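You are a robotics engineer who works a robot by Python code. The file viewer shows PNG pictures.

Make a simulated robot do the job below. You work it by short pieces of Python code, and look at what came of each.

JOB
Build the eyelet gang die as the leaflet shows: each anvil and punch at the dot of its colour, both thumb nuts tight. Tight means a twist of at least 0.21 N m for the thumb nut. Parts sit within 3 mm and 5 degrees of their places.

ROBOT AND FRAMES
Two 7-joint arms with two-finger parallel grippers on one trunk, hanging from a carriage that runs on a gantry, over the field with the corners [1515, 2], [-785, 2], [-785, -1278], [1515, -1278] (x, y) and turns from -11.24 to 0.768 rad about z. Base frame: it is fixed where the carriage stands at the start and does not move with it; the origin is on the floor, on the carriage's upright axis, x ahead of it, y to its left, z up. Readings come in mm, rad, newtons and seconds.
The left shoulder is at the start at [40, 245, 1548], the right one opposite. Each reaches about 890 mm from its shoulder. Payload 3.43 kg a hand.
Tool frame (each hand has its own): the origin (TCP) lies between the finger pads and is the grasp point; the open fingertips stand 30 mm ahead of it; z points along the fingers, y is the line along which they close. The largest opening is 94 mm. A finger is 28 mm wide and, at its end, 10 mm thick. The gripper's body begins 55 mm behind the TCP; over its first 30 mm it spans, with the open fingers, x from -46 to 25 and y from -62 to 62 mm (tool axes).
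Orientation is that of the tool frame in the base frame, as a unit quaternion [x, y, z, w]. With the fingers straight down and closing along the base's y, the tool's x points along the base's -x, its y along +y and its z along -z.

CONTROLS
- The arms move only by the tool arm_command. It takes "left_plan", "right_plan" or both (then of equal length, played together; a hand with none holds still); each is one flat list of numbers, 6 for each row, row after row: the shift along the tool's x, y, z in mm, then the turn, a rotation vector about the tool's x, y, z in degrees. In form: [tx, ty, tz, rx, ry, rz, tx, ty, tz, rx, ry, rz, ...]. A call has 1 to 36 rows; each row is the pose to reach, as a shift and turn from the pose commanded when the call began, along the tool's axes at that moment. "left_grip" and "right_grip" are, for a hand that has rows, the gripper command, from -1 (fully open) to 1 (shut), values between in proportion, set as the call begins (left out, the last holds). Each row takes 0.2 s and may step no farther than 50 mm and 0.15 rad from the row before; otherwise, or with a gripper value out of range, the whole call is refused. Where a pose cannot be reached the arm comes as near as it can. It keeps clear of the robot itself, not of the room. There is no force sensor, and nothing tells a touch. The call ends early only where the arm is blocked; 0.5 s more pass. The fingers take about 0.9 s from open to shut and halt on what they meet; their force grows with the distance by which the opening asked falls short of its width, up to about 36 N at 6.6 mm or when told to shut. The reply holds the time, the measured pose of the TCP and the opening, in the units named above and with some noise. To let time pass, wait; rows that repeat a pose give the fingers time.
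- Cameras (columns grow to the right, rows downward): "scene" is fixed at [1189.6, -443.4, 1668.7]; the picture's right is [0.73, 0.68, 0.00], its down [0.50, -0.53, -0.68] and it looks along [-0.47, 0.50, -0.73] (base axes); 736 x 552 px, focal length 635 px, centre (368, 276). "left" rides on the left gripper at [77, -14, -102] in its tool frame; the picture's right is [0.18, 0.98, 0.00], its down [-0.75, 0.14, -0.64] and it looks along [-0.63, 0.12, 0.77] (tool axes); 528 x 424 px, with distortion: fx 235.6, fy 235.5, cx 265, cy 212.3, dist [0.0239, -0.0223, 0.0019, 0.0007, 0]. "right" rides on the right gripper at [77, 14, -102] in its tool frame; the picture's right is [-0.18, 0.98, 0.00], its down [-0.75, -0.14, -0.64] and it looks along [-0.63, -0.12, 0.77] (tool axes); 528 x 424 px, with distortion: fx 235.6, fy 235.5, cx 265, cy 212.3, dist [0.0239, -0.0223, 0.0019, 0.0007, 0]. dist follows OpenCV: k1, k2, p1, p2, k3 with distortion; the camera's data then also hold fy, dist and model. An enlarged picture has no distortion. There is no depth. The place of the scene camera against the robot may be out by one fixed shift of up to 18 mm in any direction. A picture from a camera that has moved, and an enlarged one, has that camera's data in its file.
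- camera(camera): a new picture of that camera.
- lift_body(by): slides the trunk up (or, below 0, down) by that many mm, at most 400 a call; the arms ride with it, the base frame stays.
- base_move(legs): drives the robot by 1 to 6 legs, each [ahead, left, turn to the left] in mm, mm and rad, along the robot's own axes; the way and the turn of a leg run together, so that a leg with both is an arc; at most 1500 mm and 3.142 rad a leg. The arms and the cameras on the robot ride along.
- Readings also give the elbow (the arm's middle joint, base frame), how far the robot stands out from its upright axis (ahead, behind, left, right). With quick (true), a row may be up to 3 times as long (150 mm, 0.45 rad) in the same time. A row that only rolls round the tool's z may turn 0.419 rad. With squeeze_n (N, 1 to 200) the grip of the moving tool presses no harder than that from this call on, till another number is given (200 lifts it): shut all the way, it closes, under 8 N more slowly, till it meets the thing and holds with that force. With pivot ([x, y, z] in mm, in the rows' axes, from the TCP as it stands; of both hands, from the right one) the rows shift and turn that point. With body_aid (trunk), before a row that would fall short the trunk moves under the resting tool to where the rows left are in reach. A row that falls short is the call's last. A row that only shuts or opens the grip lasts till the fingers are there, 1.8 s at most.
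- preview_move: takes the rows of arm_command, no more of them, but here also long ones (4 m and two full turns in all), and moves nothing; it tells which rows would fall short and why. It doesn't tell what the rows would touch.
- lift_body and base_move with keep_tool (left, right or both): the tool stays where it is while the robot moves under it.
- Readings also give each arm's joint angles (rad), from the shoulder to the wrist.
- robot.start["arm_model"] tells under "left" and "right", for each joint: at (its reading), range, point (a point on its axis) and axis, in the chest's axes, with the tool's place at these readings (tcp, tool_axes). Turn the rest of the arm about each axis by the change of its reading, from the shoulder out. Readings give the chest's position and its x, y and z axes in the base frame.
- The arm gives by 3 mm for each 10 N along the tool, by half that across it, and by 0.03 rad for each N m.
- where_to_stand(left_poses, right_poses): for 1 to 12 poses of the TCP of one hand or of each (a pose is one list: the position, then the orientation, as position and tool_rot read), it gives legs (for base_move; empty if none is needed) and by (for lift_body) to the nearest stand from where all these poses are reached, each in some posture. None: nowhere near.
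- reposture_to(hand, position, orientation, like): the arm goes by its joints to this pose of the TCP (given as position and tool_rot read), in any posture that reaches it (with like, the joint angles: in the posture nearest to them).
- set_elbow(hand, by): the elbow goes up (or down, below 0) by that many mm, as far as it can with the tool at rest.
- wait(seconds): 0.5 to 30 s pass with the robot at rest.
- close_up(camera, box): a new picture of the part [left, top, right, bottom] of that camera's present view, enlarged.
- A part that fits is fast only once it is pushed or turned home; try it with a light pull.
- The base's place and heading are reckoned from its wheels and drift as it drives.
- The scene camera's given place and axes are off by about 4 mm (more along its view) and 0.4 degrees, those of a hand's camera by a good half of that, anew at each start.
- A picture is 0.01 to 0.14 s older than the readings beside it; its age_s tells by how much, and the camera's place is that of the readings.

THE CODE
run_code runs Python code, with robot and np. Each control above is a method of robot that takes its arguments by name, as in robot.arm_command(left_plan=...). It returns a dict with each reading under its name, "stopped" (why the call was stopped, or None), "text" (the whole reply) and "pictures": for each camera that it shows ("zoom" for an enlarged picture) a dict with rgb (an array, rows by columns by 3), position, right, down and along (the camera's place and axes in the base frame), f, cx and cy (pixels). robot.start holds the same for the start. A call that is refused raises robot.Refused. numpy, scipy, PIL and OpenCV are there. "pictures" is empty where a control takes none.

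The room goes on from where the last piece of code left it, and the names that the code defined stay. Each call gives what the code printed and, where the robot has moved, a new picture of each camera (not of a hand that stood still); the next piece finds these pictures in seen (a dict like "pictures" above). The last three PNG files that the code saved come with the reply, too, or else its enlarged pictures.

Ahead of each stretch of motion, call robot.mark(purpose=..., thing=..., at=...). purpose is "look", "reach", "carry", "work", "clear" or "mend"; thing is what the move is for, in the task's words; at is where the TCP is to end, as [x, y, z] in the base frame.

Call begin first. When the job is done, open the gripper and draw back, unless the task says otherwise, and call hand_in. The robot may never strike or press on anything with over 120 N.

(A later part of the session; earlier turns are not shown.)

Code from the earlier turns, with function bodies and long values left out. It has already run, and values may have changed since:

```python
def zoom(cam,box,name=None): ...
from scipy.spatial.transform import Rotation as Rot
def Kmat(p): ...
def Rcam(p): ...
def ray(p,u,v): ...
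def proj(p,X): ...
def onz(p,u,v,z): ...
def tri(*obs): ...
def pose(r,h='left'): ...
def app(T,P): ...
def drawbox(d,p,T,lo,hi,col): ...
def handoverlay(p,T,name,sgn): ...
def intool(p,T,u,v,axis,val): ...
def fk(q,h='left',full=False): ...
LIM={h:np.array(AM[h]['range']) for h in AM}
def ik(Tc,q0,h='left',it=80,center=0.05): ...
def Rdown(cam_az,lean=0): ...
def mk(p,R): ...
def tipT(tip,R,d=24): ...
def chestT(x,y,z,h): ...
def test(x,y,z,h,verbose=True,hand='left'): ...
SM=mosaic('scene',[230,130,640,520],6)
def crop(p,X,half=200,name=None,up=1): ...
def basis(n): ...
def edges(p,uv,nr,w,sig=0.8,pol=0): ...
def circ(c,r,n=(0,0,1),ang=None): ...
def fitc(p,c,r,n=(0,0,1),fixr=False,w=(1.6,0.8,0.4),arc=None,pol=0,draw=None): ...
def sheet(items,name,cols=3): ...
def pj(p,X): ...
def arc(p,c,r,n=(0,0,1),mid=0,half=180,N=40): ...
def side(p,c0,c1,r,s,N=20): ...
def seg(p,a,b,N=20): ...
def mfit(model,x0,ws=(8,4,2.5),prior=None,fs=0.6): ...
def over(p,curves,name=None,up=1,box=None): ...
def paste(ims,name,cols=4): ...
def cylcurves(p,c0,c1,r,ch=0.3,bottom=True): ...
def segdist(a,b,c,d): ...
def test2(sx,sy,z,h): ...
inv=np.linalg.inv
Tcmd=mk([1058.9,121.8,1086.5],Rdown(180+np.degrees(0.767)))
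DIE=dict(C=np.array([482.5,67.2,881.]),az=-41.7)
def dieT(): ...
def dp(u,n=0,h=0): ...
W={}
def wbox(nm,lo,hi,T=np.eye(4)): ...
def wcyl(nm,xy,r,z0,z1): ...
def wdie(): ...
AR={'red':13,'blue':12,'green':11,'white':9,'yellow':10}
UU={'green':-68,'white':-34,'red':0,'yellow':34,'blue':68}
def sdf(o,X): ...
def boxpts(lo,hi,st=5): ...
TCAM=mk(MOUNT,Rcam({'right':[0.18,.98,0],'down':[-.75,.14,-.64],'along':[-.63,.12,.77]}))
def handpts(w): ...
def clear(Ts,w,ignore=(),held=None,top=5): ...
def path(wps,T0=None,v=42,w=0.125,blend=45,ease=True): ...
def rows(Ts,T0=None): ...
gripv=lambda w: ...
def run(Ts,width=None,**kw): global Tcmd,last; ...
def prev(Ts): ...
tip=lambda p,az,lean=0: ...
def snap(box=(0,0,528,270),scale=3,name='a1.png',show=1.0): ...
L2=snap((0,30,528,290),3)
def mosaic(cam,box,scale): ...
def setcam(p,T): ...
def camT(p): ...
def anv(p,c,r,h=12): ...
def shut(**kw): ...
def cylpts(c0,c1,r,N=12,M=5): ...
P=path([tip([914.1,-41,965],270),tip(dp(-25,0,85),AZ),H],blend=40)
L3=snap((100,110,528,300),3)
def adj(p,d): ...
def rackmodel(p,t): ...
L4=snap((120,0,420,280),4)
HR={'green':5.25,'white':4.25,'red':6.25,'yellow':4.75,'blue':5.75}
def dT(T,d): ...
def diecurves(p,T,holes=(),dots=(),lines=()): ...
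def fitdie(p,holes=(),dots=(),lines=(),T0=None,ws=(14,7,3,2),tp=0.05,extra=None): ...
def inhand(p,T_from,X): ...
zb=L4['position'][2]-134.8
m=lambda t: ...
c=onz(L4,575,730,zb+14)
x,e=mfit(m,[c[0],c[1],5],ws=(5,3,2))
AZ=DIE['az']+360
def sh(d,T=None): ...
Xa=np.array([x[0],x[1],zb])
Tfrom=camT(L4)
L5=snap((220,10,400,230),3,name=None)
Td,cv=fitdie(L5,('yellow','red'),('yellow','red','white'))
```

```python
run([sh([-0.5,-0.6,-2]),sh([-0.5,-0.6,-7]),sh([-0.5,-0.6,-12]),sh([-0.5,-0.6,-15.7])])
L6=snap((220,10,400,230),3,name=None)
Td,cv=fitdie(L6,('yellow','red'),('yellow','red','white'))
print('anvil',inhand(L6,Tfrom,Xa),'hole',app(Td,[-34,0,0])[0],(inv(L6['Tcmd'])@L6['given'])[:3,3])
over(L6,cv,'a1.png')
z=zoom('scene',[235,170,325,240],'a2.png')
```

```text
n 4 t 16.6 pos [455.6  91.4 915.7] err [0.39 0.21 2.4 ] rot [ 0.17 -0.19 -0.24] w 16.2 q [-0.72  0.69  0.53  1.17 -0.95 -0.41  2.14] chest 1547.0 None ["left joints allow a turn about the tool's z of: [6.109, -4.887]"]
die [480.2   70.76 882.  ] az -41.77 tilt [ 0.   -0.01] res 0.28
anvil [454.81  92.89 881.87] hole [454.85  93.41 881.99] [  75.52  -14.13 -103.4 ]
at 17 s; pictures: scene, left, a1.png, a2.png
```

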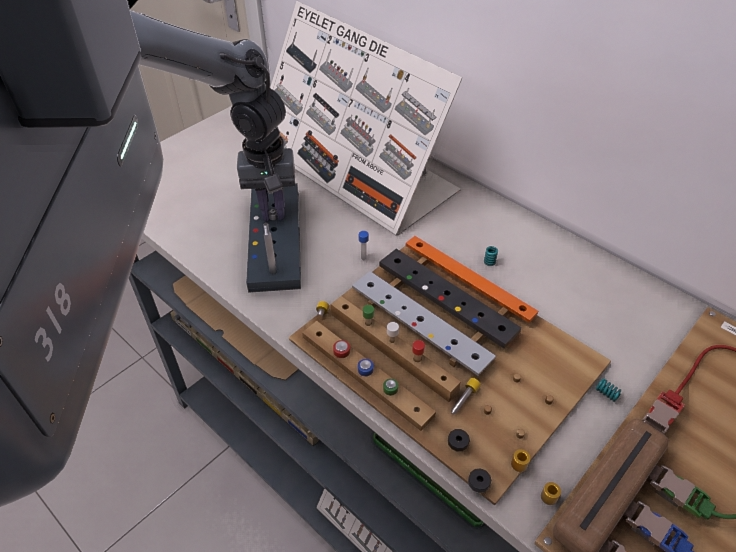

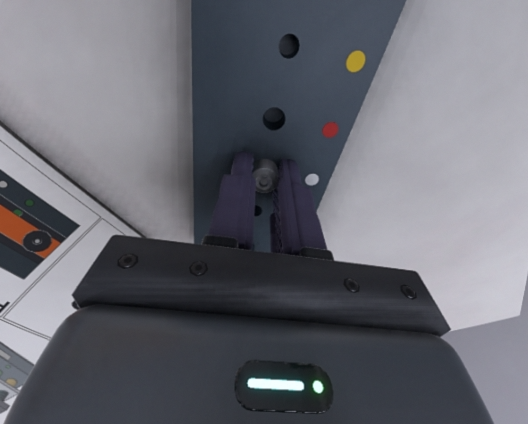

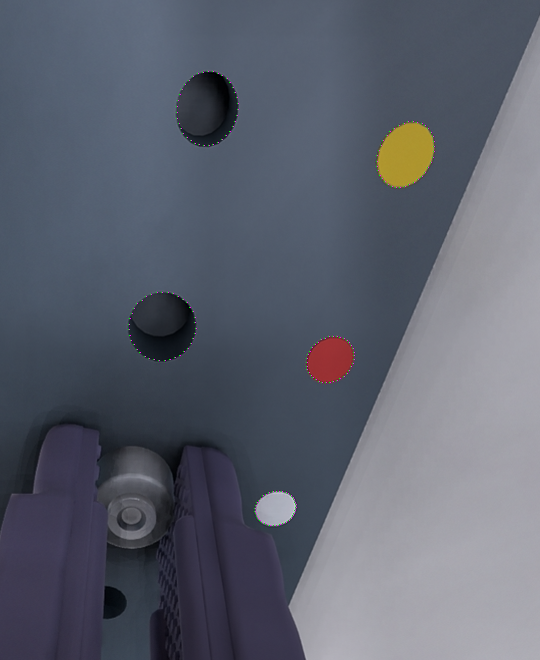

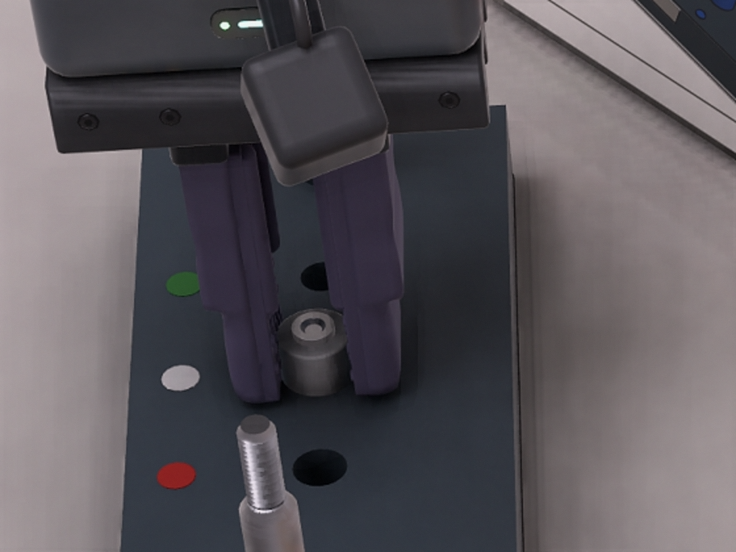

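```python
DIE['C']=np.array([480.5,69.3,881.5]);DIE['az']=-41.8;AZ=DIE['az']+360;wdie();wcyl('a_white',dp(-34),9,881.5,895.5)
def at(p,az,lean=0,d=30): return tipT(p,Rdown(az,lean),d)
Gg=at([864.5,-41.2,886.5],270,-12,27)
P=path([sh([0,0,80]),sh([0,0,75],Gg),sh([0,0,22],Gg)],blend=40);print(len(P),clear(P,40))
print(clear([Gg],40),clear([at(dp(-68,0,7.5+h),AZ,-12,27) for h in (0,10,20,40,60)],40))
prev(P)
robot.mark(purpose='clear',thing='white anvil',at=sh([0,0,60])[:3,3].tolist())
run([Tcmd],width=40)
robot.mark(purpose='reach',thing='green anvil',at=Gg[:3,3].tolist())
run(P)
L7=snap((200,80,500,260),3)
```

```text
15 [(13.2, 'fing', 'a_white', 0), (13.7, 'fing', 'a_blue', 14), (14.0, 'fing', 'a_green', 14), (19.0, 'fing', 'neartip', 5), (20.5, 'fing', 'nearpost', 5)]
[(0.9, 'fing', 'arack', 0), (8.3, 'fing', 'a_blue', 0), (8.7, 'fing', 'a_green', 0), (15.9, 'fing', 'tray', 0), (22.9, 'fing', 'table', 0)] [(1.9, 'fing', 'base', 0), (8.0, 'body', 'farpost', 0), (8.1, 'body', 'fartip', 1), (18.6, 'fing', 'a_white', 0), (25.4, 'fing', 'table', 0)]
preview: every row is in reach
n 1 t 17.5 pos [456.8  92.7 913.1] err [ 1.59  1.51 -0.2 ] rot [ 0.28 -0.23 -0.24] w 39.8 q [-0.72  0.69  0.52  1.16 -0.95 -0.41  2.13] chest 1546.7 None ["left joints allow a turn about the tool's z of: [6.109, -4.887]"]
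n 15 t 20.9 pos [865.2 -45.4 933.4] err [ 0.7   1.41 -1.51] rot [-0.15  0.15  0.1 ] w 40.0 q [-0.25  0.68 -0.6   1.83 -0.46 -1.18  2.04] chest 1547.5 None ["left joints allow a turn about the tool's z of: [6.283, -2.793]"]
at 21 s; pictures: scene, left, a1.png
```

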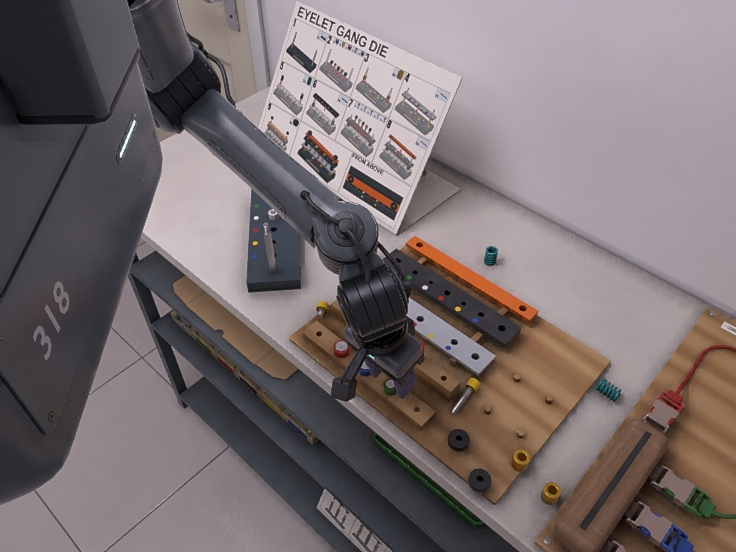

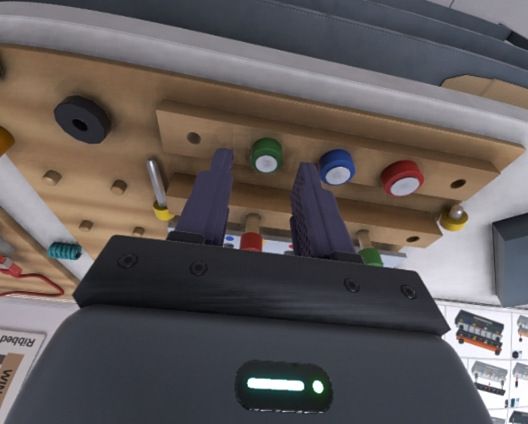

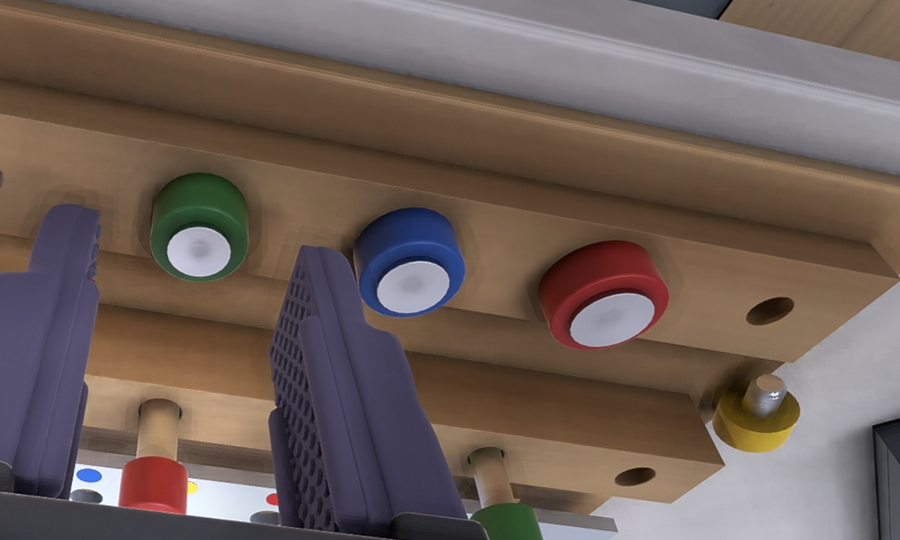

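```python
TCAM[:3,3]=[76.8,-14,-101.2]
print('white anvil in tool',app(TCAM@inv(Tfrom),Xa+[0,0,6]))
RK={'red':(764.6,-41.0),'blue':(814.66,-40.92),'green':(864.7,-40.85)}
def rackcurves(p,names,holes=('ar1','pr1')):
    L=[]
    for nm in names:
        c=np.array([*RK[nm],880.]);L+=[arc(p,c,AR[nm],mid=0,half=60),arc(p,c+[0,0,13.85],AR[nm]-4)]
    for h in holes:
        c,rr={'ar1':((714.6,-41.1,880),5.12),'pr1':((714.6,18.8,894),5.6),'ar5':((914.7,-40.8,880),4.62),'ar4':((864.7,-40.85,880),5.6),'pr2':((914.5,19.1,894),4.65)}[h];L.append(arc(p,np.array(c,float),rr))
    return [(p,x) for x in L]
def loc(p,fn,ws=(12,6,3,2),ap=0.15,name=None):
    m=lambda t:fn(adj(p,t));x,e=mfit(m,np.zeros(6),ws=ws,prior=[3,3,3,ap,ap,ap]);q=adj(p,x);Tt=camT(q)@inv(TCAM)
    print('loc adj',x,'res',round(e,2),'tool-cmd',Tt[:3,3]-p['Tcmd'][:3,3],np.degrees(Rot.from_matrix(Tt[:3,:3]@p['Tcmd'][:3,:3].T).as_rotvec()),'tool-meas',Tt[:3,3]-p['Tm'][:3,3])
    if name: over(q,m(x),name)
    return q,Tt
for p in (L2,L3): loc(p,lambda q:rackcurves(q,('red','blue','green'),('pr1',)))
q,Tt=loc(L7,lambda q:rackcurves(q,('red','blue','green')),name='a1.png')
```

```text
white anvil in tool [[ 0.16 -0.46 27.77]]
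loc adj [ 0.11 -0.31 -0.35  0.14  0.05  0.01] res 0.1 tool-cmd [-0.88  0.24 -0.24] [0.14 0.08 0.04] tool-meas [-0.48 -0.56  0.26]
loc adj [ 0.58 -0.37 -0.9   0.03  0.21  0.01] res 0.11 tool-cmd [-0.47  0.32  0.84] [ 0.16  0.1  -0.02] tool-meas [ 0.03 -1.08 -0.66]
loc adj [ 0.69  0.27 -0.34  0.06  0.18  0.18] res 0.11 tool-cmd [ 1.08  0.32 -2.26] [0.09 0.25 0.21] tool-meas [ 0.38 -1.09 -0.75]
at 21 s; pictures: a1.png
```

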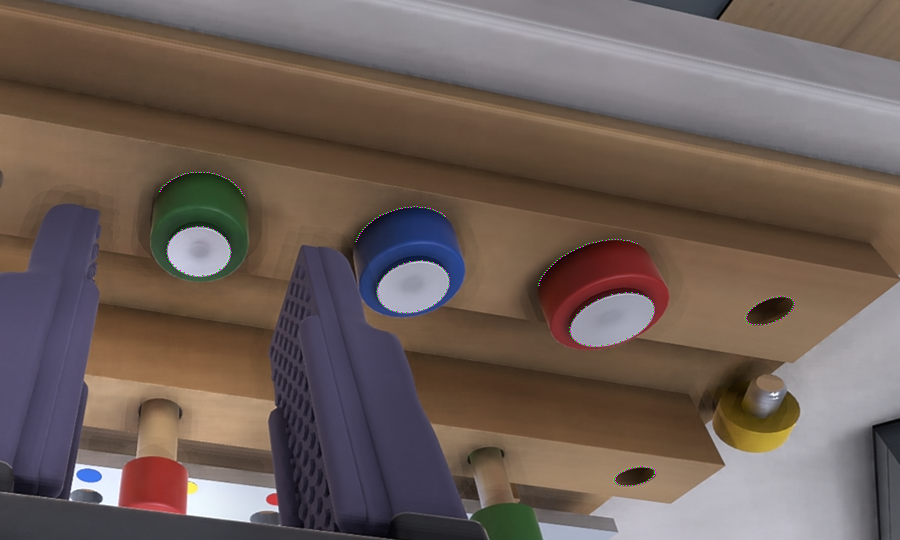

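```python
TCAM[1,3]=-13.55;W.pop('a_green')
G=sh([-0.4,0,1.7],Gg);run(path([G],v=25));shut()
L8=snap((200,110,528,260),3,name=None)
q,Tt=loc(L8,lambda q:rackcurves(q,('red','blue')))
def fitanv(q,c,r,half=50):
    m=lambda t:[(q,arc(q,np.array([t[0],t[1],c[2]+13.85]),r-4)),(q,arc(q,np.array([t[0],t[1],c[2]]),r,mid=0,half=half))]
    x,e=mfit(m,c[:2],ws=(6,3,2));return np.r_[x,c[2]],m(x)
Xa,cv=fitanv(q,np.array([*RK['green'],880]),11);Tfrom=camT(q);print(Xa,app(inv(Tt),Xa+[0,0,6]),'tips',app(Tt,[[13,0,30],[-13,0,30]]))
over(q,cv,'a1.png')
```

```text
n 3 t 21.8 pos [863.5 -44.3 914.4] err [-0.6   2.51 -0.21] rot [-0.15 -0.01  0.08] w 40.0 q [-0.21  0.68 -0.66  1.77 -0.38 -1.14  2.  ] chest 1547.5 None ["left joints allow a turn about the tool's z of: [6.283, -2.793]"]
n 1 t 22.8 pos [864.6 -45.9 914.8] err [0.5  0.91 0.19] rot [-0.14  0.    0.  ] w 20.2 q [-0.21  0.68 -0.66  1.77 -0.38 -1.14  2.  ] chest 1547.5 None ["left joints allow a turn about the tool's z of: [6.283, -2.793]"]
loc adj [ 0.34  0.32 -1.06  0.01  0.28  0.09] res 0.1 tool-cmd [-0.1   0.3  -0.89] [0.03 0.2  0.18] tool-meas [-0.6  -0.62 -1.08]
[863.89 -40.97 880.  ] [[ 0.35 -0.   28.26]] tips [[863.91 -52.98 881.66]
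 [863.85 -27.55 887.08]]
at 23 s; pictures: scene, left, a1.png
```

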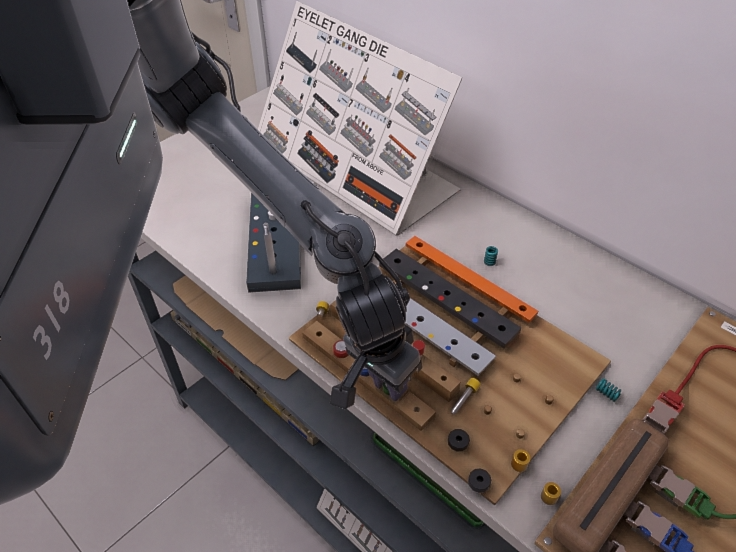

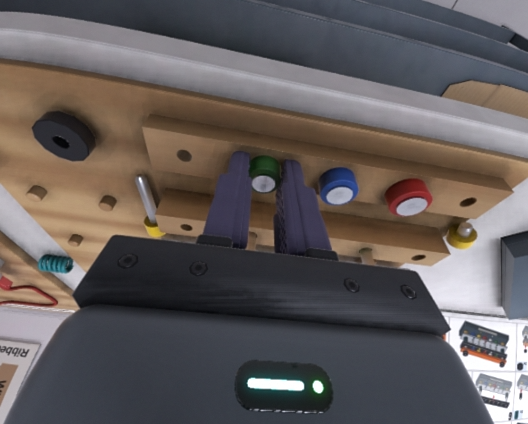

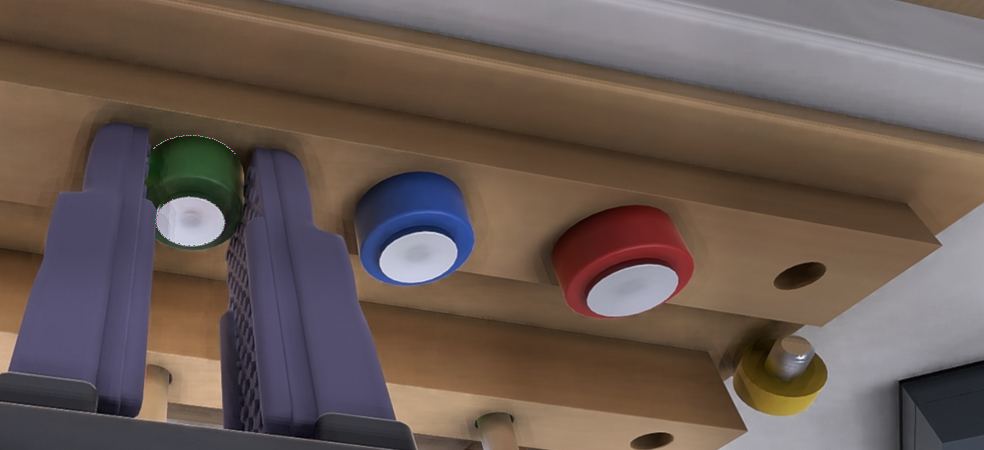

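```python
def holdpts(Tt,X): return app(inv(Tt),X)
Xt=app(inv(Tt),Xa)[0]   # head underside centre in tool axes
def put(X,az,lean=0,Xtool=None):
    R=Rdown(az,lean);return mk(np.array(X,float)-R@(Xt if Xtool is None else Xtool),R)
held=holdpts(Tt,np.r_[cylpts(Xa,Xa+[0,0,14],11),cylpts(Xa-[0,0,13],Xa,5)])
H=put(dp(-68,0,18),AZ,-12)
P=path([sh([0,0,80]),put(dp(-58,0,85),AZ,-12),H],blend=40);print(len(P),clear(P,20,held=held,top=6));prev(P)
robot.mark(purpose='carry',thing='green anvil',at=put(dp(-68),AZ,-12)[:3,3].tolist())
run(P)
L9=snap((180,0,400,230),3.5,name=None)
Td,cv=fitdie(L9,('yellow','red'),('yellow','red','white'))
Xn=inhand(L9,Tfrom,Xa);Xf,cv2_=fitanv(L9,Xn,11);print('anvil',Xn,Xf,'hole',app(Td,[-68,0,0])[0],'corr',app(Td,[-68,0,0])[0]-Xf)
over(L9,cv+cv2_,'a1.png')
```

```text
16 [(5.0, 'held', 'base', 15), (7.7, 'held', 'arack', 0), (9.0, 'body', 'fartip', 15), (14.6, 'held', 'a_white', 15), (16.2, 'fing', 'a_white', 15), (19.7, 'fing', 'base', 15)]
preview: every row is in reach
n 16 t 26.5 pos [435.  111.  931.9] err [ 1.08  0.08 -1.32] rot [0.04 0.14 0.24] w 20.2 q [-0.78  0.61  0.6   1.31 -0.77 -0.61  2.05] chest 1547.0 None ["left joints allow a turn about the tool's z of: [6.109, -4.887]"]
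die [481.06  69.56 882.  ] az -41.84 tilt [ 0. -0.] res 0.32
anvil [430.92 115.27 898.17] [431.   115.21 898.17] hole [430.4  114.92 882.01] corr [ -0.61  -0.29 -16.16]
at 27 s; pictures: scene, left, a1.png
```

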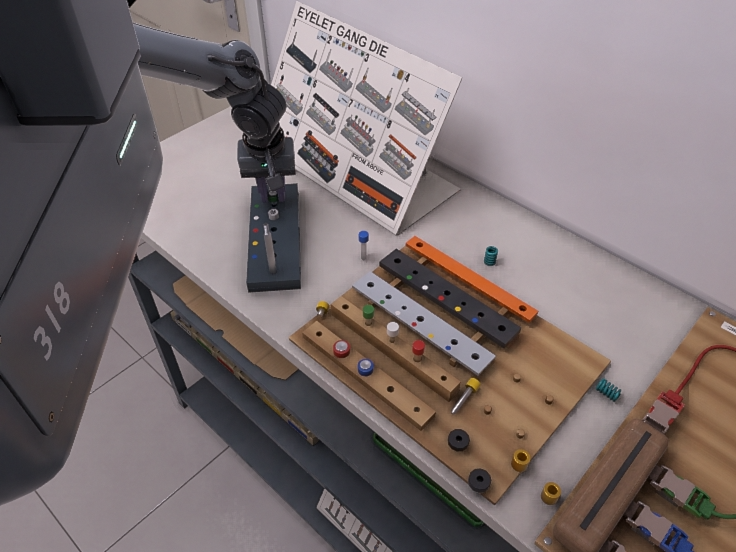

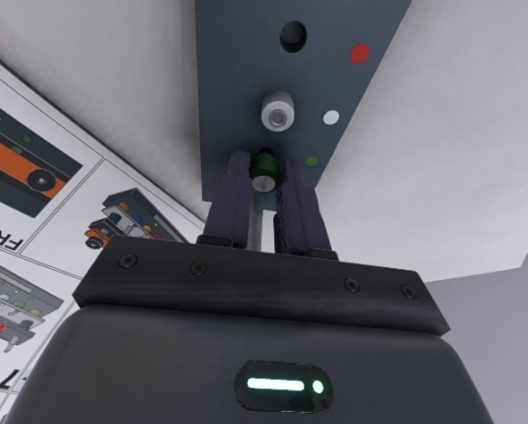

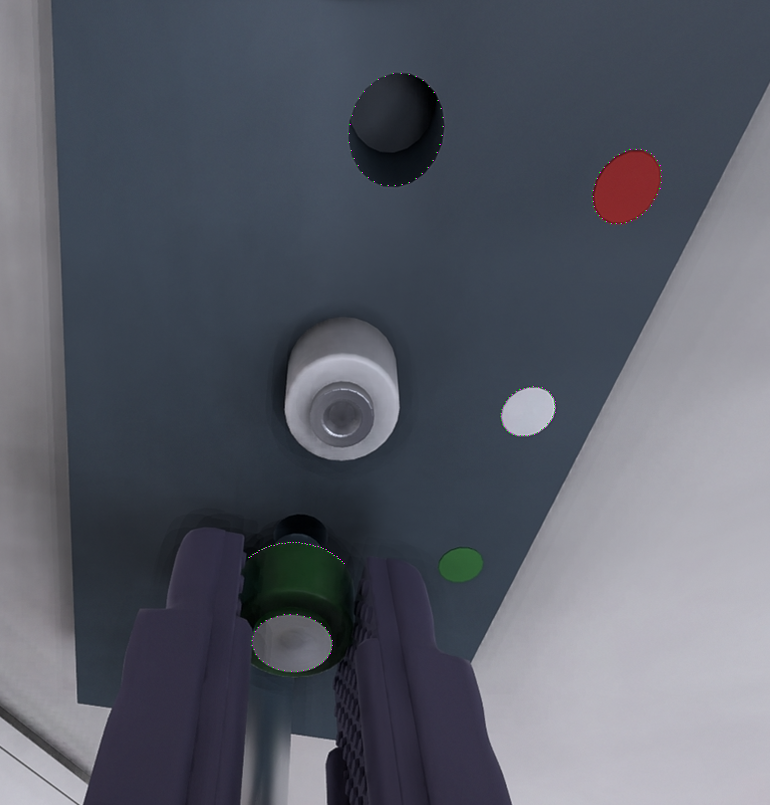

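```python
Td,cv=fitdie(L9,('red',),('green','red','white'));cor=app(Td,[-68,0,0])[0]-Xf;print(cor)
def insert(cor,first=2.0,press=1.0,step=5,**kw):
    D=-cor[2]+press;zs=list(np.linspace(first,D,max(2,int(np.ceil((D-first)/step))+1)))
    return run([sh([cor[0],cor[1],-z]) for z in zs],**kw)
assert np.hypot(*cor[:2])<1.5
insert(cor,press=1.5)
L10=snap((220,0,400,220),3,name=None)
Td,cv=fitdie(L10,('red',),('green','red','white'))
Xn=inhand(L10,Tfrom,Xa);Xf,cv2_=fitanv(L10,Xn,11);print('anvil',Xn,Xf,'corr',app(Td,[-68,0,0])[0]-Xf)
over(L10,cv+cv2_,'a1.png')
```

```text
die [481.03  69.56 881.95] az -41.83 tilt [ 0.   -0.01] res 0.36
[ -0.64  -0.29 -16.23]
n 5 t 27.9 pos [434.8 112.2 917.1] err [1.53 1.57 1.61] rot [0.14 0.11 0.08] w 20.2 q [-0.74  0.61  0.56  1.25 -0.72 -0.58  2.01] chest 1547.1 None ["left joints allow a turn about the tool's z of: [6.109, -4.712]"]
die [480.64  70.88 882.03] az -41.77 tilt [ 0.   -0.01] res 0.34
anvil [430.07 115.53 882.3 ] [430.11 115.43 882.3 ] corr [-0.18  0.75 -0.27]
at 28 s; pictures: scene, left, a1.png
```

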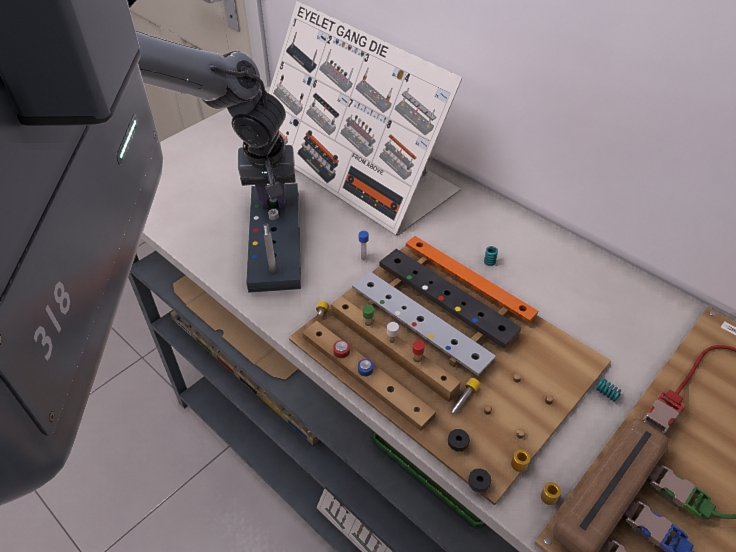

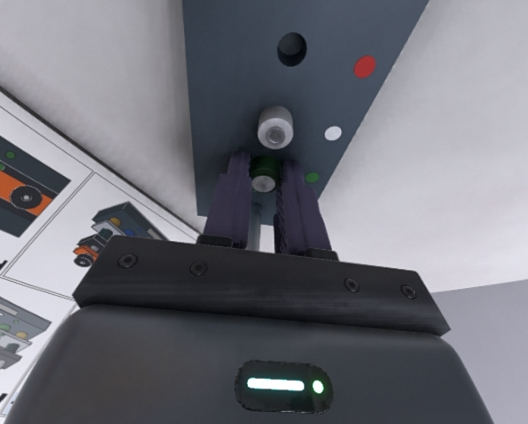

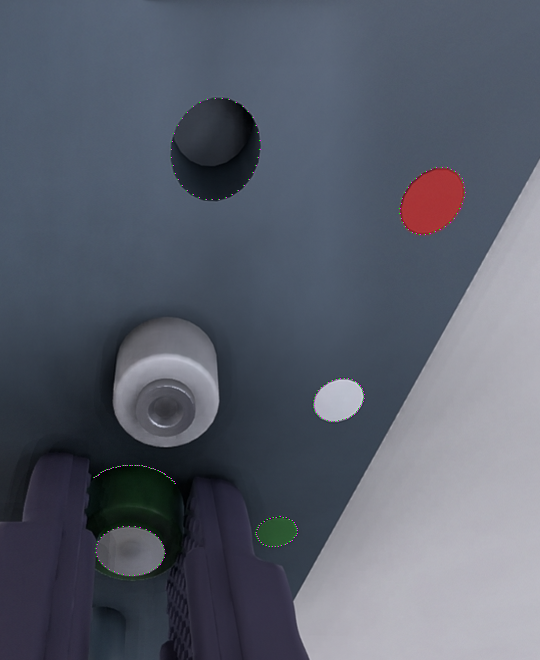

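```python
obs=[(L4,('yellow','red'),('yellow','red','white'),[((-125,1),(35,1)),((-50,-1),(50,-1))]),(L5,('yellow','red'),('yellow','red','white'),[((-45,-1),(30,-1))]),(L6,('yellow','red'),('yellow','red','white'),[((-45,-1),(10,-1))]),
     (L9,('red',),('green','red','white'),[((-125,1),(0,1)),((-90,-1),(0,-1))]),(L10,('red',),('green','red','white'),[((-80,-1),(-20,-1))])]
T0s=[fitdie(p,h,d)[0] for p,h,d,l in obs]
def mm(t):
    L=[]
    for i,(p,h,d,l) in enumerate(obs):
        T=dT(T0s[i],t[5+6*i:11+6*i]);n=T[:3,2]
        L+=[(p,arc(p,app(T,[UU[c],0,0])[0],HR[c]+t[4],n)) for c in h]+[(p,arc(p,app(T,[UU[c],t[0],t[1]])[0],t[2],n)) for c in d]
        L+=[(p,seg(p,*app(T,[[a[0],a[1]*t[3],0],[b[0],b[1]*t[3],0]]),N=40)) for a,b in l]
    return L
x,e=mfit(mm,[-33,0.1,4.5,45,0]+[0]*30,ws=(5,3,2),prior=[1,1,1,1,1]+[10,10,10,.5,.5,2]*5);print(x[:5],e);print(x[5:].reshape(5,6))
Tds=[dT(T0s[i],x[5+6*i:11+6*i]) for i in range(5)]
print('green resid (die axes)',app(inv(Tds[4]),Xf)-[-68,0,0])
for (p,_,_,_),T in zip(obs,Tds):
    Tt=dieT()@inv(T)@camT(p)@inv(TCAM);print(Tt[:3,3]-p['Tcmd'][:3,3],np.degrees(Rot.from_matrix(p['Tcmd'][:3,:3].T@Tt[:3,:3]).as_rotvec()),Tt[:3,3]-p['Tm'][:3,3],np.degrees(Rot.from_matrix(p['Tm'][:3,:3].T@Tt[:3,:3]).as_rotvec()))
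XD=x[:5]
cy=crop(SM,[677,-3,872],110,'a1.png',up=3)
```

```text
die [480.57  69.44 881.12] az -41.83 tilt [ 0.   -0.01] res 0.34
die [481.03  71.67 880.59] az -41.92 tilt [ 0.   -0.01] res 0.25
die [480.2   70.76 882.  ] az -41.77 tilt [ 0.   -0.01] res 0.28
die [481.03  69.56 881.95] az -41.83 tilt [ 0.   -0.01] res 0.36
die [480.64  70.88 882.03] az -41.77 tilt [ 0.   -0.01] res 0.34
[-33.01   0.23   4.45  44.97   0.09] 0.09308264596693212
[[-0.01  0.02 -0.05  0.02 -0.11  0.02]
 [-0.01  0.01 -0.03  0.07 -0.2   0.02]
 [-0.03  0.02 -0.15 -0.05 -0.08  0.03]
 [-0.03 -0.01 -0.17  0.04 -0.01 -0.03]
 [ 0.02  0.    0.04  0.1  -0.2  -0.01]]
green resid (die axes) [[ 0.62 -0.45  0.33]]
[-0.54  0.16  0.25] [ 0.09 -0.24  0.09] [-0.63 -0.22 -0.15] [-0.13 -0.16 -0.15]
[-0.02  0.81  1.03] [ 0.08 -0.25  0.04] [-0.61 -0.41  0.83] [-0.14 -0.16 -0.2 ]
[-0.14  0.21  2.05] [ 0.14 -0.23  0.09] [-0.52  0.   -0.35] [-0.11 -0.26 -0.16]
[ 0.83  0.39 -1.65] [-0.35 -0.29 -0.25] [-0.25  0.31 -0.33] [-0.24 -0.16 -0.03]
[ 0.93 -0.44  0.03] [-0.09 -0.3  -0.16] [-0.6  -2.01 -1.58] [-0.11 -0.12 -0.08]
at 28 s; pictures: a1.png
```

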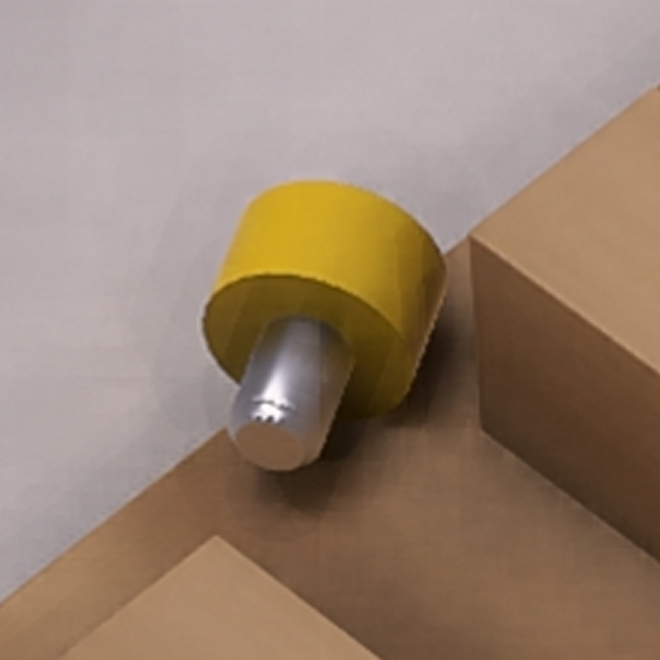

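```python
for c_ in HR: HR[c_]+=0.09
def diecurves(p,T,holes=(),dots=(),lines=()):
    n=T[:3,2];L=[arc(p,app(T,[UU[c],0,0])[0],HR[c],n) for c in holes]+[arc(p,app(T,[UU[c],-33,0.23])[0],4.45,n) for c in dots]
    L+=[seg(p,*app(T,[a,b]),N=30) for a,b in lines]
    return [(p,x) for x in L]
TCAMn=TCAM.copy()
TCAM=mk(TCAMn[:3,3],Rot.from_rotvec(np.radians([-0.14,-0.16,-0.08])).as_matrix()@TCAMn[:3,:3])
Q2,_=loc(L2,lambda q:rackcurves(q,('red','blue','green')));Q7,_=loc(L7,lambda q:rackcurves(q,('red','blue','green')));Q8,_=loc(L8,lambda q:rackcurves(q,('red','blue')))
SM['Tcmd']=SM['Tm']=np.eye(4)
SMr,_=loc(adj(SM,np.array([2.5,4,2,0,0,0])),lambda q:rackcurves(q,('red','blue','green'),('ar1','pr1','pr2')),ap=0.3)
def yan(p,t):
    c=np.array(t[:3]);a=np.array([np.cos(t[3])*np.cos(t[4]),np.sin(t[3])*np.cos(t[4]),np.sin(t[4])])
    return [(p,x) for x in (arc(p,c,10,a,180,60),arc(p,c-11.8*a,9.8,a,0,60),arc(p,c,10,a,0,60),side(p,c-a,c-11*a,10,1),side(p,c-a,c-11*a,10,-1),arc(p,c+t[5]*a,t[6],a),side(p,c+2*a,c+9*a,4.5,1),side(p,c+2*a,c+9*a,4.5,-1))]
cy=crop(SMr,[679,0,874],110,up=3)
c0=tri((cy,*(np.array(proj(crop(SMr,proj(SM,[677,-3,872]),110,up=3),[0,0,0]))*0+[330,330])),(Q7,757,410))[0]
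cyS=crop(SMr,proj(SM,[677,-3,872]),110,up=3)
tipX=tri((cyS,266,445),(Q7,768,384),(Q8,796,347));print(tipX)
ctr=tri((cyS,310,345),(Q7,759,413),(Q8,782,378));print(ctr)
a=tipX[0]-ctr[0]
m=lambda t:sum([yan(p,t) for p in (SMr,Q2,Q7,Q8)],[])
x,e=mfit(m,[*ctr[0],np.arctan2(a[1],a[0]),0,13,3.3],ws=(6,4,2.5,2));print(x,np.degrees(x[3:5]),e);YA=x
paste([over(p,m(x),up=3,box='auto') for p in (SMr,Q2,Q7,Q8)],'a1.png')
print('prack corner',tri((cyS,470,237),(Q7,689,393),(Q8,708,352)),onz(cyS,470,237,894))
print('prack far corner',onz(Q7,724,464,894),onz(Q8,746,429,894))
print('arack corner',onz(cyS,217,535,880),onz(Q7,793,362,880),onz(Q8,821,326,880))
print('tray edge',onz(cyS,0,603,865),onz(cyS,660,90,865))
```

```text
loc adj [ 0.15 -0.25 -0.41  0.13  0.07  0.02] res 0.1 tool-cmd [-0.08  0.01 -0.56] [-0.03 -0.04 -0.04] tool-meas [ 0.32 -0.79 -0.06]
loc adj [ 0.69  0.27 -0.34  0.06  0.18  0.18] res 0.11 tool-cmd [ 1.88  0.12 -2.56] [-0.07  0.13  0.1 ] tool-meas [ 1.18 -1.3  -1.05]
loc adj [ 0.34  0.32 -1.06  0.01  0.28  0.09] res 0.1 tool-cmd [ 0.26  0.09 -1.19] [-0.13  0.08  0.07] tool-meas [-0.24 -0.82 -1.38]
loc adj [-0.48 -0.71 -0.73  0.05  0.01 -0.08] res 0.13 tool-cmd [1128.51 -374.02 1580.67] [-47.09 -85.95 -27.09] tool-meas [1128.51 -374.02 1580.67]
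(array([686.81, -12.95, 876.94]), [0.48, 0.45, 0.3])
(array([683.94,  -3.85, 880.78]), [0.87, 0.28, 0.83])
[680.63  -2.5  876.1   -1.06   0.02  11.79   3.32] [-60.99   0.9 ] 0.2328641651648381
prack corner (array([658.33,  35.77, 840.3 ]), [1.83, 2.26, 1.62]) [693.42   6.65 894.  ]
prack far corner [693.79   6.39 894.  ] [694.27   6.1  894.  ]
arack corner [692.82 -25.22 880.  ] [692.7  -25.49 880.  ] [692.86 -25.35 880.  ]
tray edge [674.74 -36.17 865.  ] [674.91  48.3  865.  ]
at 28 s; pictures: a1.png
```

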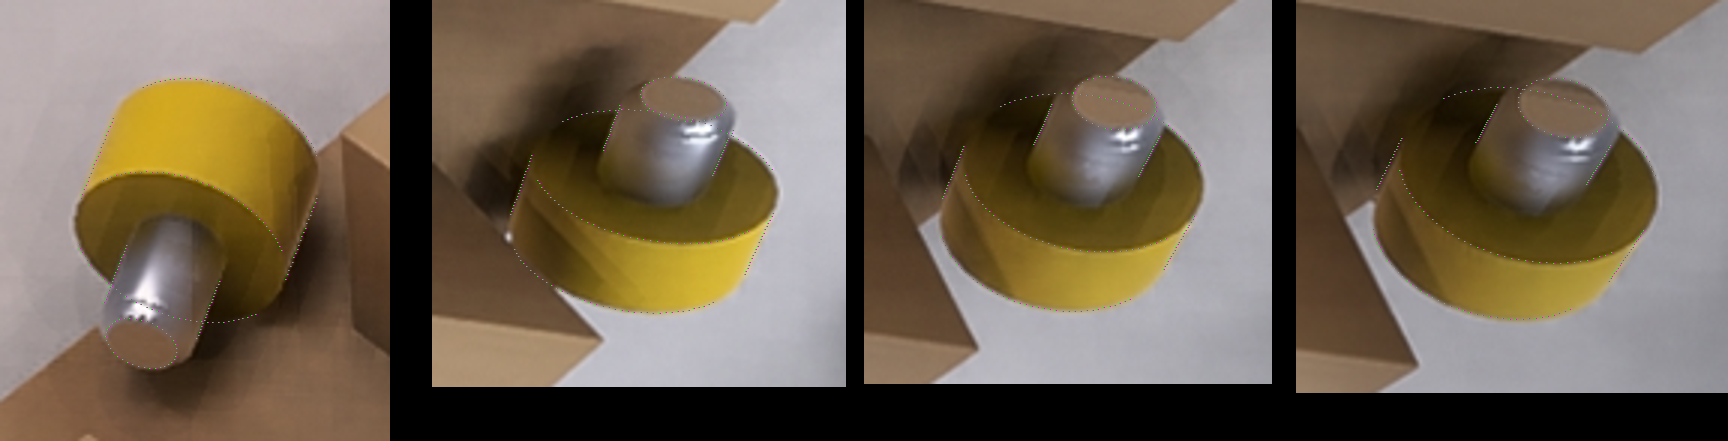

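```python
wbox('tray',[674.8,-73,856],[1074,236,866]);wbox('arack',[692.8,-56.5,862],[936.5,-25.3,880]);wbox('prack',[693.5,6.4,862],[936,31.6,894]);wcyl('a_green',dp(-68),11,881.5,895.5)
CH=chestT(*last['chest position'],0.767)
def iktest(T,nm=''):
    out=[]
    for q0 in ([-0.5,0.6,0.3,1.5,-0.6,-0.8,2],[0,0.2,0.8,1.4,0,-1.4,0],[0,0.3,0,1.4,0.5,-1.4,-2],[-0.3,0.8,-0.5,1.4,0,-0.5,2],[-0.6,0.2,1.2,1.2,-1,0,0]):
        q,ep,er=ik(inv(CH)@T,np.array(q0),'left',it=50)
        if ep<1 and er<0.01: out.append((round(float(np.min(np.minimum(q-LIM['left'][:,0],LIM['left'][:,1]-q))),2),q))
    out.sort(key=lambda o:-o[0]);print(nm,len(out),out[0] if out else None,out[1] if len(out)>1 else '')
for az in (200,228,250,20,48,70):
    for ln in (35,45): iktest(at(dp(34,0,8),az,ln,22),f'put {az} {ln}')
for xy in ((620,20),(450,-20),(620,-50)):
  for az in (228,270,320): iktest(at([*xy,868],az,-45,22),f'pick {xy} {az}')
```

```text
put 200 35 5 (0.56, array([-0.35,  0.23,  0.38,  1.3 ,  0.85, -1.45, -1.61])) (0.56, array([-0.44,  0.42,  0.47,  1.29, -0.9 , -1.44,  0.02]))
put 200 45 5 (0.44, array([-0.31,  0.37,  0.11,  1.15,  0.92, -1.57, -1.47])) (0.43, array([-0.34,  0.45,  0.35,  1.17, -0.85, -1.58,  0.05]))
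put 228 35 5 (0.4, array([-0.22,  0.35,  0.81,  1.04, -1.03, -1.6 ,  0.22])) (0.39, array([-0.18,  0.27,  0.52,  1.08,  0.93, -1.62, -1.45]))
put 228 45 5 (0.35, array([-0.1 ,  0.46,  0.66,  0.78, -1.08, -1.66,  0.36])) (0.32, array([-0.08,  0.37,  0.32,  0.83,  0.99, -1.69, -1.42]))
put 250 35 5 (0.33, array([-0.04,  0.32,  0.68,  0.87,  1.  , -1.68, -1.35])) (0.32, array([-0.09,  0.42,  1.01,  0.78, -1.14, -1.63,  0.5 ]))
put 250 45 5 (0.39, array([ 0.56,  0.77, -2.17,  0.42, -1.02,  0.9 ,  1.78])) (0.37, array([ 0.18,  0.45,  0.6 ,  0.41,  1.03, -1.58, -1.38]))
put 20 35 5 (0.33, array([ 0.24,  0.23,  2.08,  1.1 ,  0.59, -1.68,  0.12])) (0.29, array([-0.86,  1.06, -0.5 ,  1.14,  0.3 ,  0.55, -2.31]))
put 20 45 5 (0.4, array([-0.76,  0.93, -0.53,  0.92,  0.42,  0.8 , -2.27])) (0.26, array([ 0.17,  0.36,  2.18,  0.86,  0.65, -1.74, -0.01]))
put 48 35 5 (0.2, array([ 0.43,  0.25,  2.36,  1.28,  0.66, -1.54,  0.2 ])) (0.19, array([-0.3 ,  0.06,  1.64,  1.09, -1.28, -0.61,  2.65]))
put 48 45 5 (0.19, array([-0.42,  0.14,  1.49,  0.91, -1.27, -0.24,  2.64])) (0.18, array([-0.4 ,  0.14,  1.53,  0.9 , -1.29, -0.28,  2.61]))
put 70 35 4 (0.31, array([ 0.03, -0.1 ,  2.07,  1.3 , -1.14, -0.86,  2.56])) (0.3, array([ 0.  , -0.1 ,  2.03,  1.3 , -1.14, -0.83,  2.59]))
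put 70 45 4 (0.28, array([-0.15, -0.1 ,  1.89,  1.17, -1.19, -0.5 ,  2.66])) (0.27, array([-0.13, -0.09,  1.93,  1.17, -1.2 , -0.53,  2.64]))
pick (620, 20) 228 5 (0.6, array([-0.52,  0.97, -1.08,  1.3 ,  0.87, -0.02,  1.24])) (0.4, array([-0.76,  0.85, -0.62,  1.35,  0.63,  0.12,  1.03]))
pick (620, 20) 270 4 (0.48, array([-0.67,  0.69, -0.67,  1.47,  0.9 , -0.48,  1.26])) (0.47, array([-0.51,  0.81, -0.98,  1.45,  1.  , -0.61,  1.42]))
pick (620, 20) 320 5 (0.55, array([-0.34,  0.69, -0.87,  1.45,  0.92, -1.33,  1.84])) (0.54, array([-0.34,  0.69, -0.86,  1.45,  0.92, -1.32,  1.83]))
pick (450, -20) 228 4 (0.44, array([-0.71,  0.73, -0.89,  0.71,  1.01,  0.44,  1.48])) (0.42, array([-0.69,  0.31,  0.94,  0.69, -1.04,  0.41, -0.38]))
pick (450, -20) 270 5 (0.42, array([-0.7 ,  0.84, -1.04,  1.15,  1.05, -0.38,  1.77])) (0.22, array([-0.93,  0.64, -0.45,  1.22,  0.82, -0.1 ,  1.46]))
pick (450, -20) 320 5 (0.51, array([ 0.32,  1.  , -2.05,  1.46, -0.44, -1.13, -2.42])) (0.38, array([-0.77,  0.73, -0.54,  1.43,  0.7 , -0.99,  2.06]))
pick (620, -50) 228 5 (0.48, array([-0.58,  0.89, -1.14,  1.33,  0.99, -0.04,  1.15])) (0.38, array([-0.77,  0.81, -0.78,  1.37,  0.81,  0.09,  1.  ]))
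pick (620, -50) 270 5 (0.43, array([-0.72,  0.59, -0.73,  1.47,  1.04, -0.42,  1.17])) (0.33, array([-0.61,  0.68, -0.95,  1.45,  1.13, -0.53,  1.27]))
pick (620, -50) 320 5 (0.4, array([-0.23,  0.72, -1.24,  1.48,  1.06, -1.45,  1.98])) (0.4, array([-0.23,  0.72, -1.24,  1.48,  1.06, -1.45,  1.99]))
at 28 s; pictures: none, as the robot has not moved
```

```python
ya_c=YA[:3].copy();ya_a=np.array([np.cos(YA[3]),np.sin(YA[3]),0]);azB=np.degrees(YA[3])+270
GB=tip([*(ya_c-2.2*ya_a)[:2],869.5],azB)
P=path([sh([8,-7,75]),sh([0,0,85],GB),sh([0,0,32],GB)],blend=40);print(azB,len(P),clear(P,32));print(clear([GB],32));prev(P)
```

```text
209.0145596633393 20 [(11.2, 'fing', 'a_green', 0), (12.3, 'body', 'fartip', 0), (12.8, 'fing', 'prack', 19), (17.7, 'fing', 'a_white', 0), (21.6, 'fing', 'arack', 19)]
[(2.5, 'fing', 'arack', 0), (3.5, 'fing', 'tray', 0), (9.5, 'fing', 'prack', 0), (11.5, 'fing', 'table', 0), (30.2, 'fing', 'stripper', 0)]
preview: every row is in reach
at 28 s; pictures: scene
```

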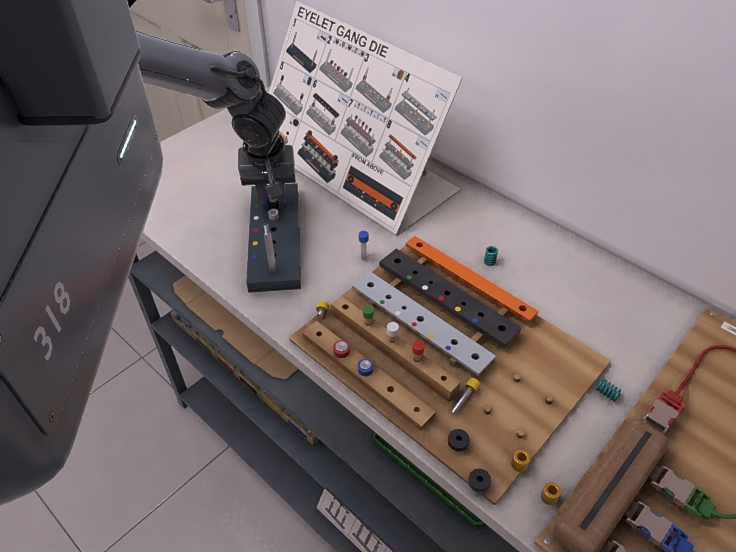

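```python
robot.mark(purpose='clear',thing='green anvil',at=sh([8,-7,60])[:3,3].tolist())
run([Tcmd],width=32)
robot.mark(purpose='reach',thing='yellow anvil',at=GB[:3,3].tolist())
run(P)
L11=snap((130,80,430,280),4)
```

```text
n 1 t 28.9 pos [434.4 112.2 917.1] err [1.13 1.57 1.61] rot [0.1  0.01 0.07] w 32.3 q [-0.74  0.61  0.56  1.25 -0.72 -0.58  2.01] chest 1547.0 None ["left joints allow a turn about the tool's z of: [6.109, -4.712]"]
n 20 t 33.3 pos [679.4  -2.7 929.7] err [-0.17 -2.13 -1.8 ] rot [ 0.08  0.14 -0.16] w 32.6 q [-0.7   0.77  0.02  1.77 -0.82 -0.73  0.9 ] chest 1547.9 None ["left joints allow a turn about the tool's z of: [4.363, -3.316]"]
at 33 s; pictures: scene, left, a1.png
```

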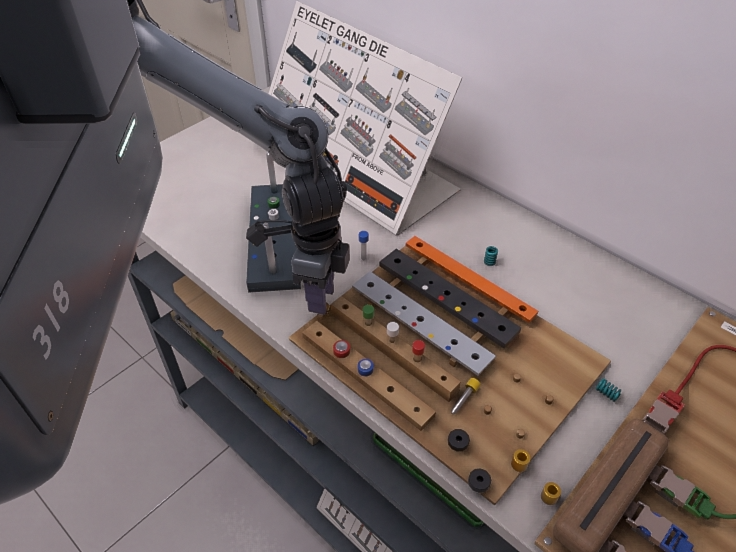

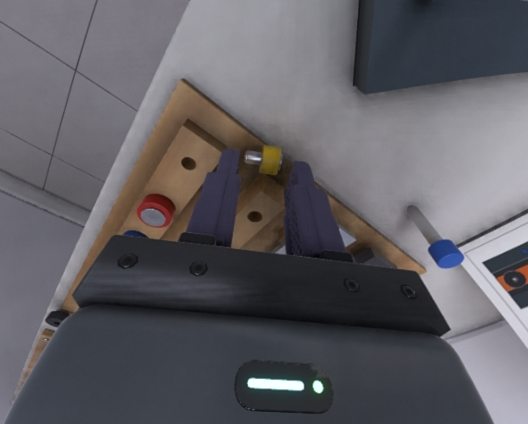

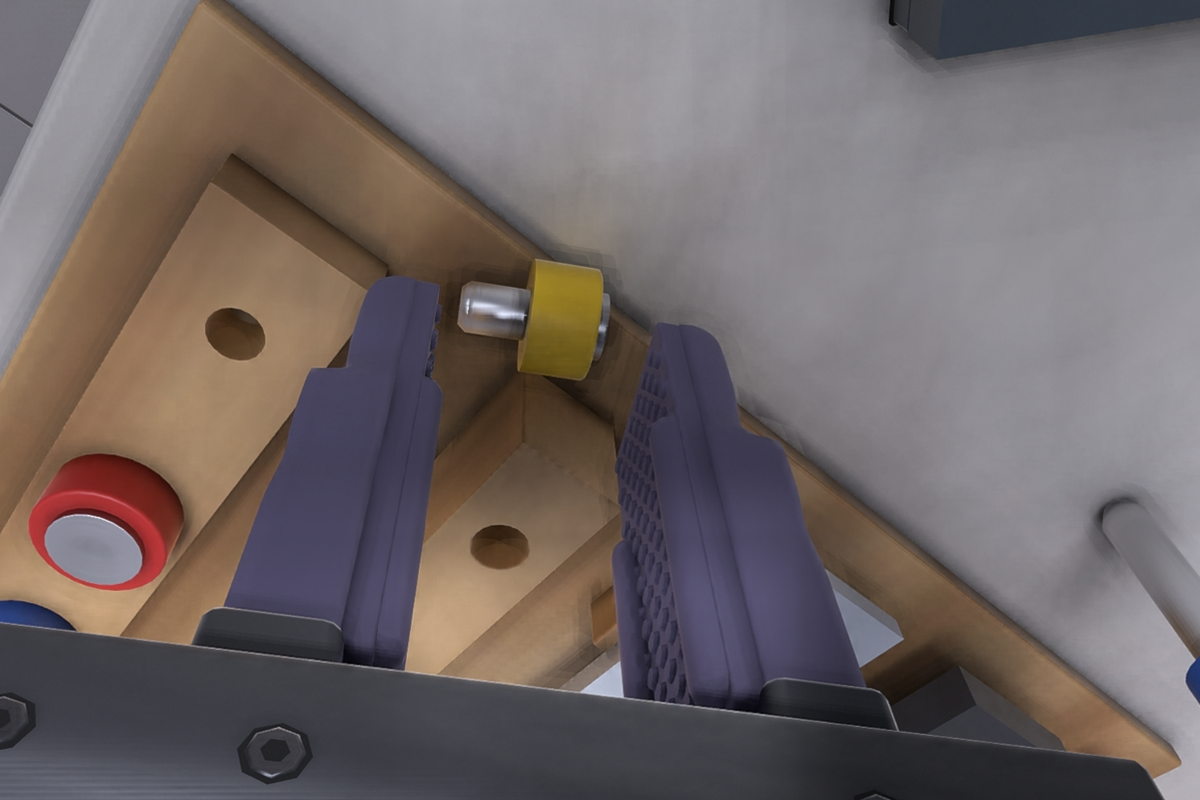

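```python
def fix(p):  # apply the mount's small turn to the given camera pose
    return setcam(p,camT(p)@inv(TCAMn)@TCAM)
def snap2(*a,**k): return fix(snap(*a,**k))
q,Tt=loc(fix(L11),lambda q:rackcurves(q,('red',),('ar1','pr1')),ap=0.1)
def yan2(p,t):
    c=np.array(t[:3]);a=np.array([np.cos(t[3])*np.cos(t[4]),np.sin(t[3])*np.cos(t[4]),np.sin(t[4])])
    return [(p,x) for x in (arc(p,c,10,a,0,70),arc(p,c-11.8*a,9.8,a,0,70),side(p,c-a,c-11*a,10,1),side(p,c-a,c-11*a,10,-1),arc(p,c+t[5]*a,t[6],a,0,70),side(p,c+2*a,c+9*a,4.5,1),side(p,c+2*a,c+9*a,4.5,-1))]
m=lambda t:yan2(q,t)
x,e=mfit(m,YA,ws=(8,4,2.5),prior=[3,3,0.05,.1,.002,1,1]);print(x,np.degrees(x[3:5]),e)
a=np.array([np.cos(x[3]),np.sin(x[3]),0]);print('in tool',app(inv(Tt),[x[:3]+x[5]*a,x[:3]-14*a,[692.8,-25.3,880],[693.5,6.4,894]]))
print(onz(q,523,443,894),onz(q,215,183,880))
over(q,m(x)+rackcurves(q,('red',)),'a1.png',box=[0,200,800,650],up=1.5)
```

```text
loc adj [-1.01  0.39  0.22  0.    0.29 -0.08] res 0.13 tool-cmd [-0.71 -1.81 -2.14] [ 0.04  0.38 -0.05] tool-meas [-0.54  0.31 -0.34]
[680.6   -2.32 876.12  -1.06   0.01  12.08   3.68] [-60.65   0.83] 0.1348673560425076
in tool [[ -1.93 -13.06  53.18]
 [ -1.76  13.01  53.28]
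 [ -1.37 -26.99  49.25]
 [-17.26   0.46  35.27]]
[692.88   7.12 894.  ] [692.53 -56.29 880.  ]
at 33 s; pictures: a1.png
```

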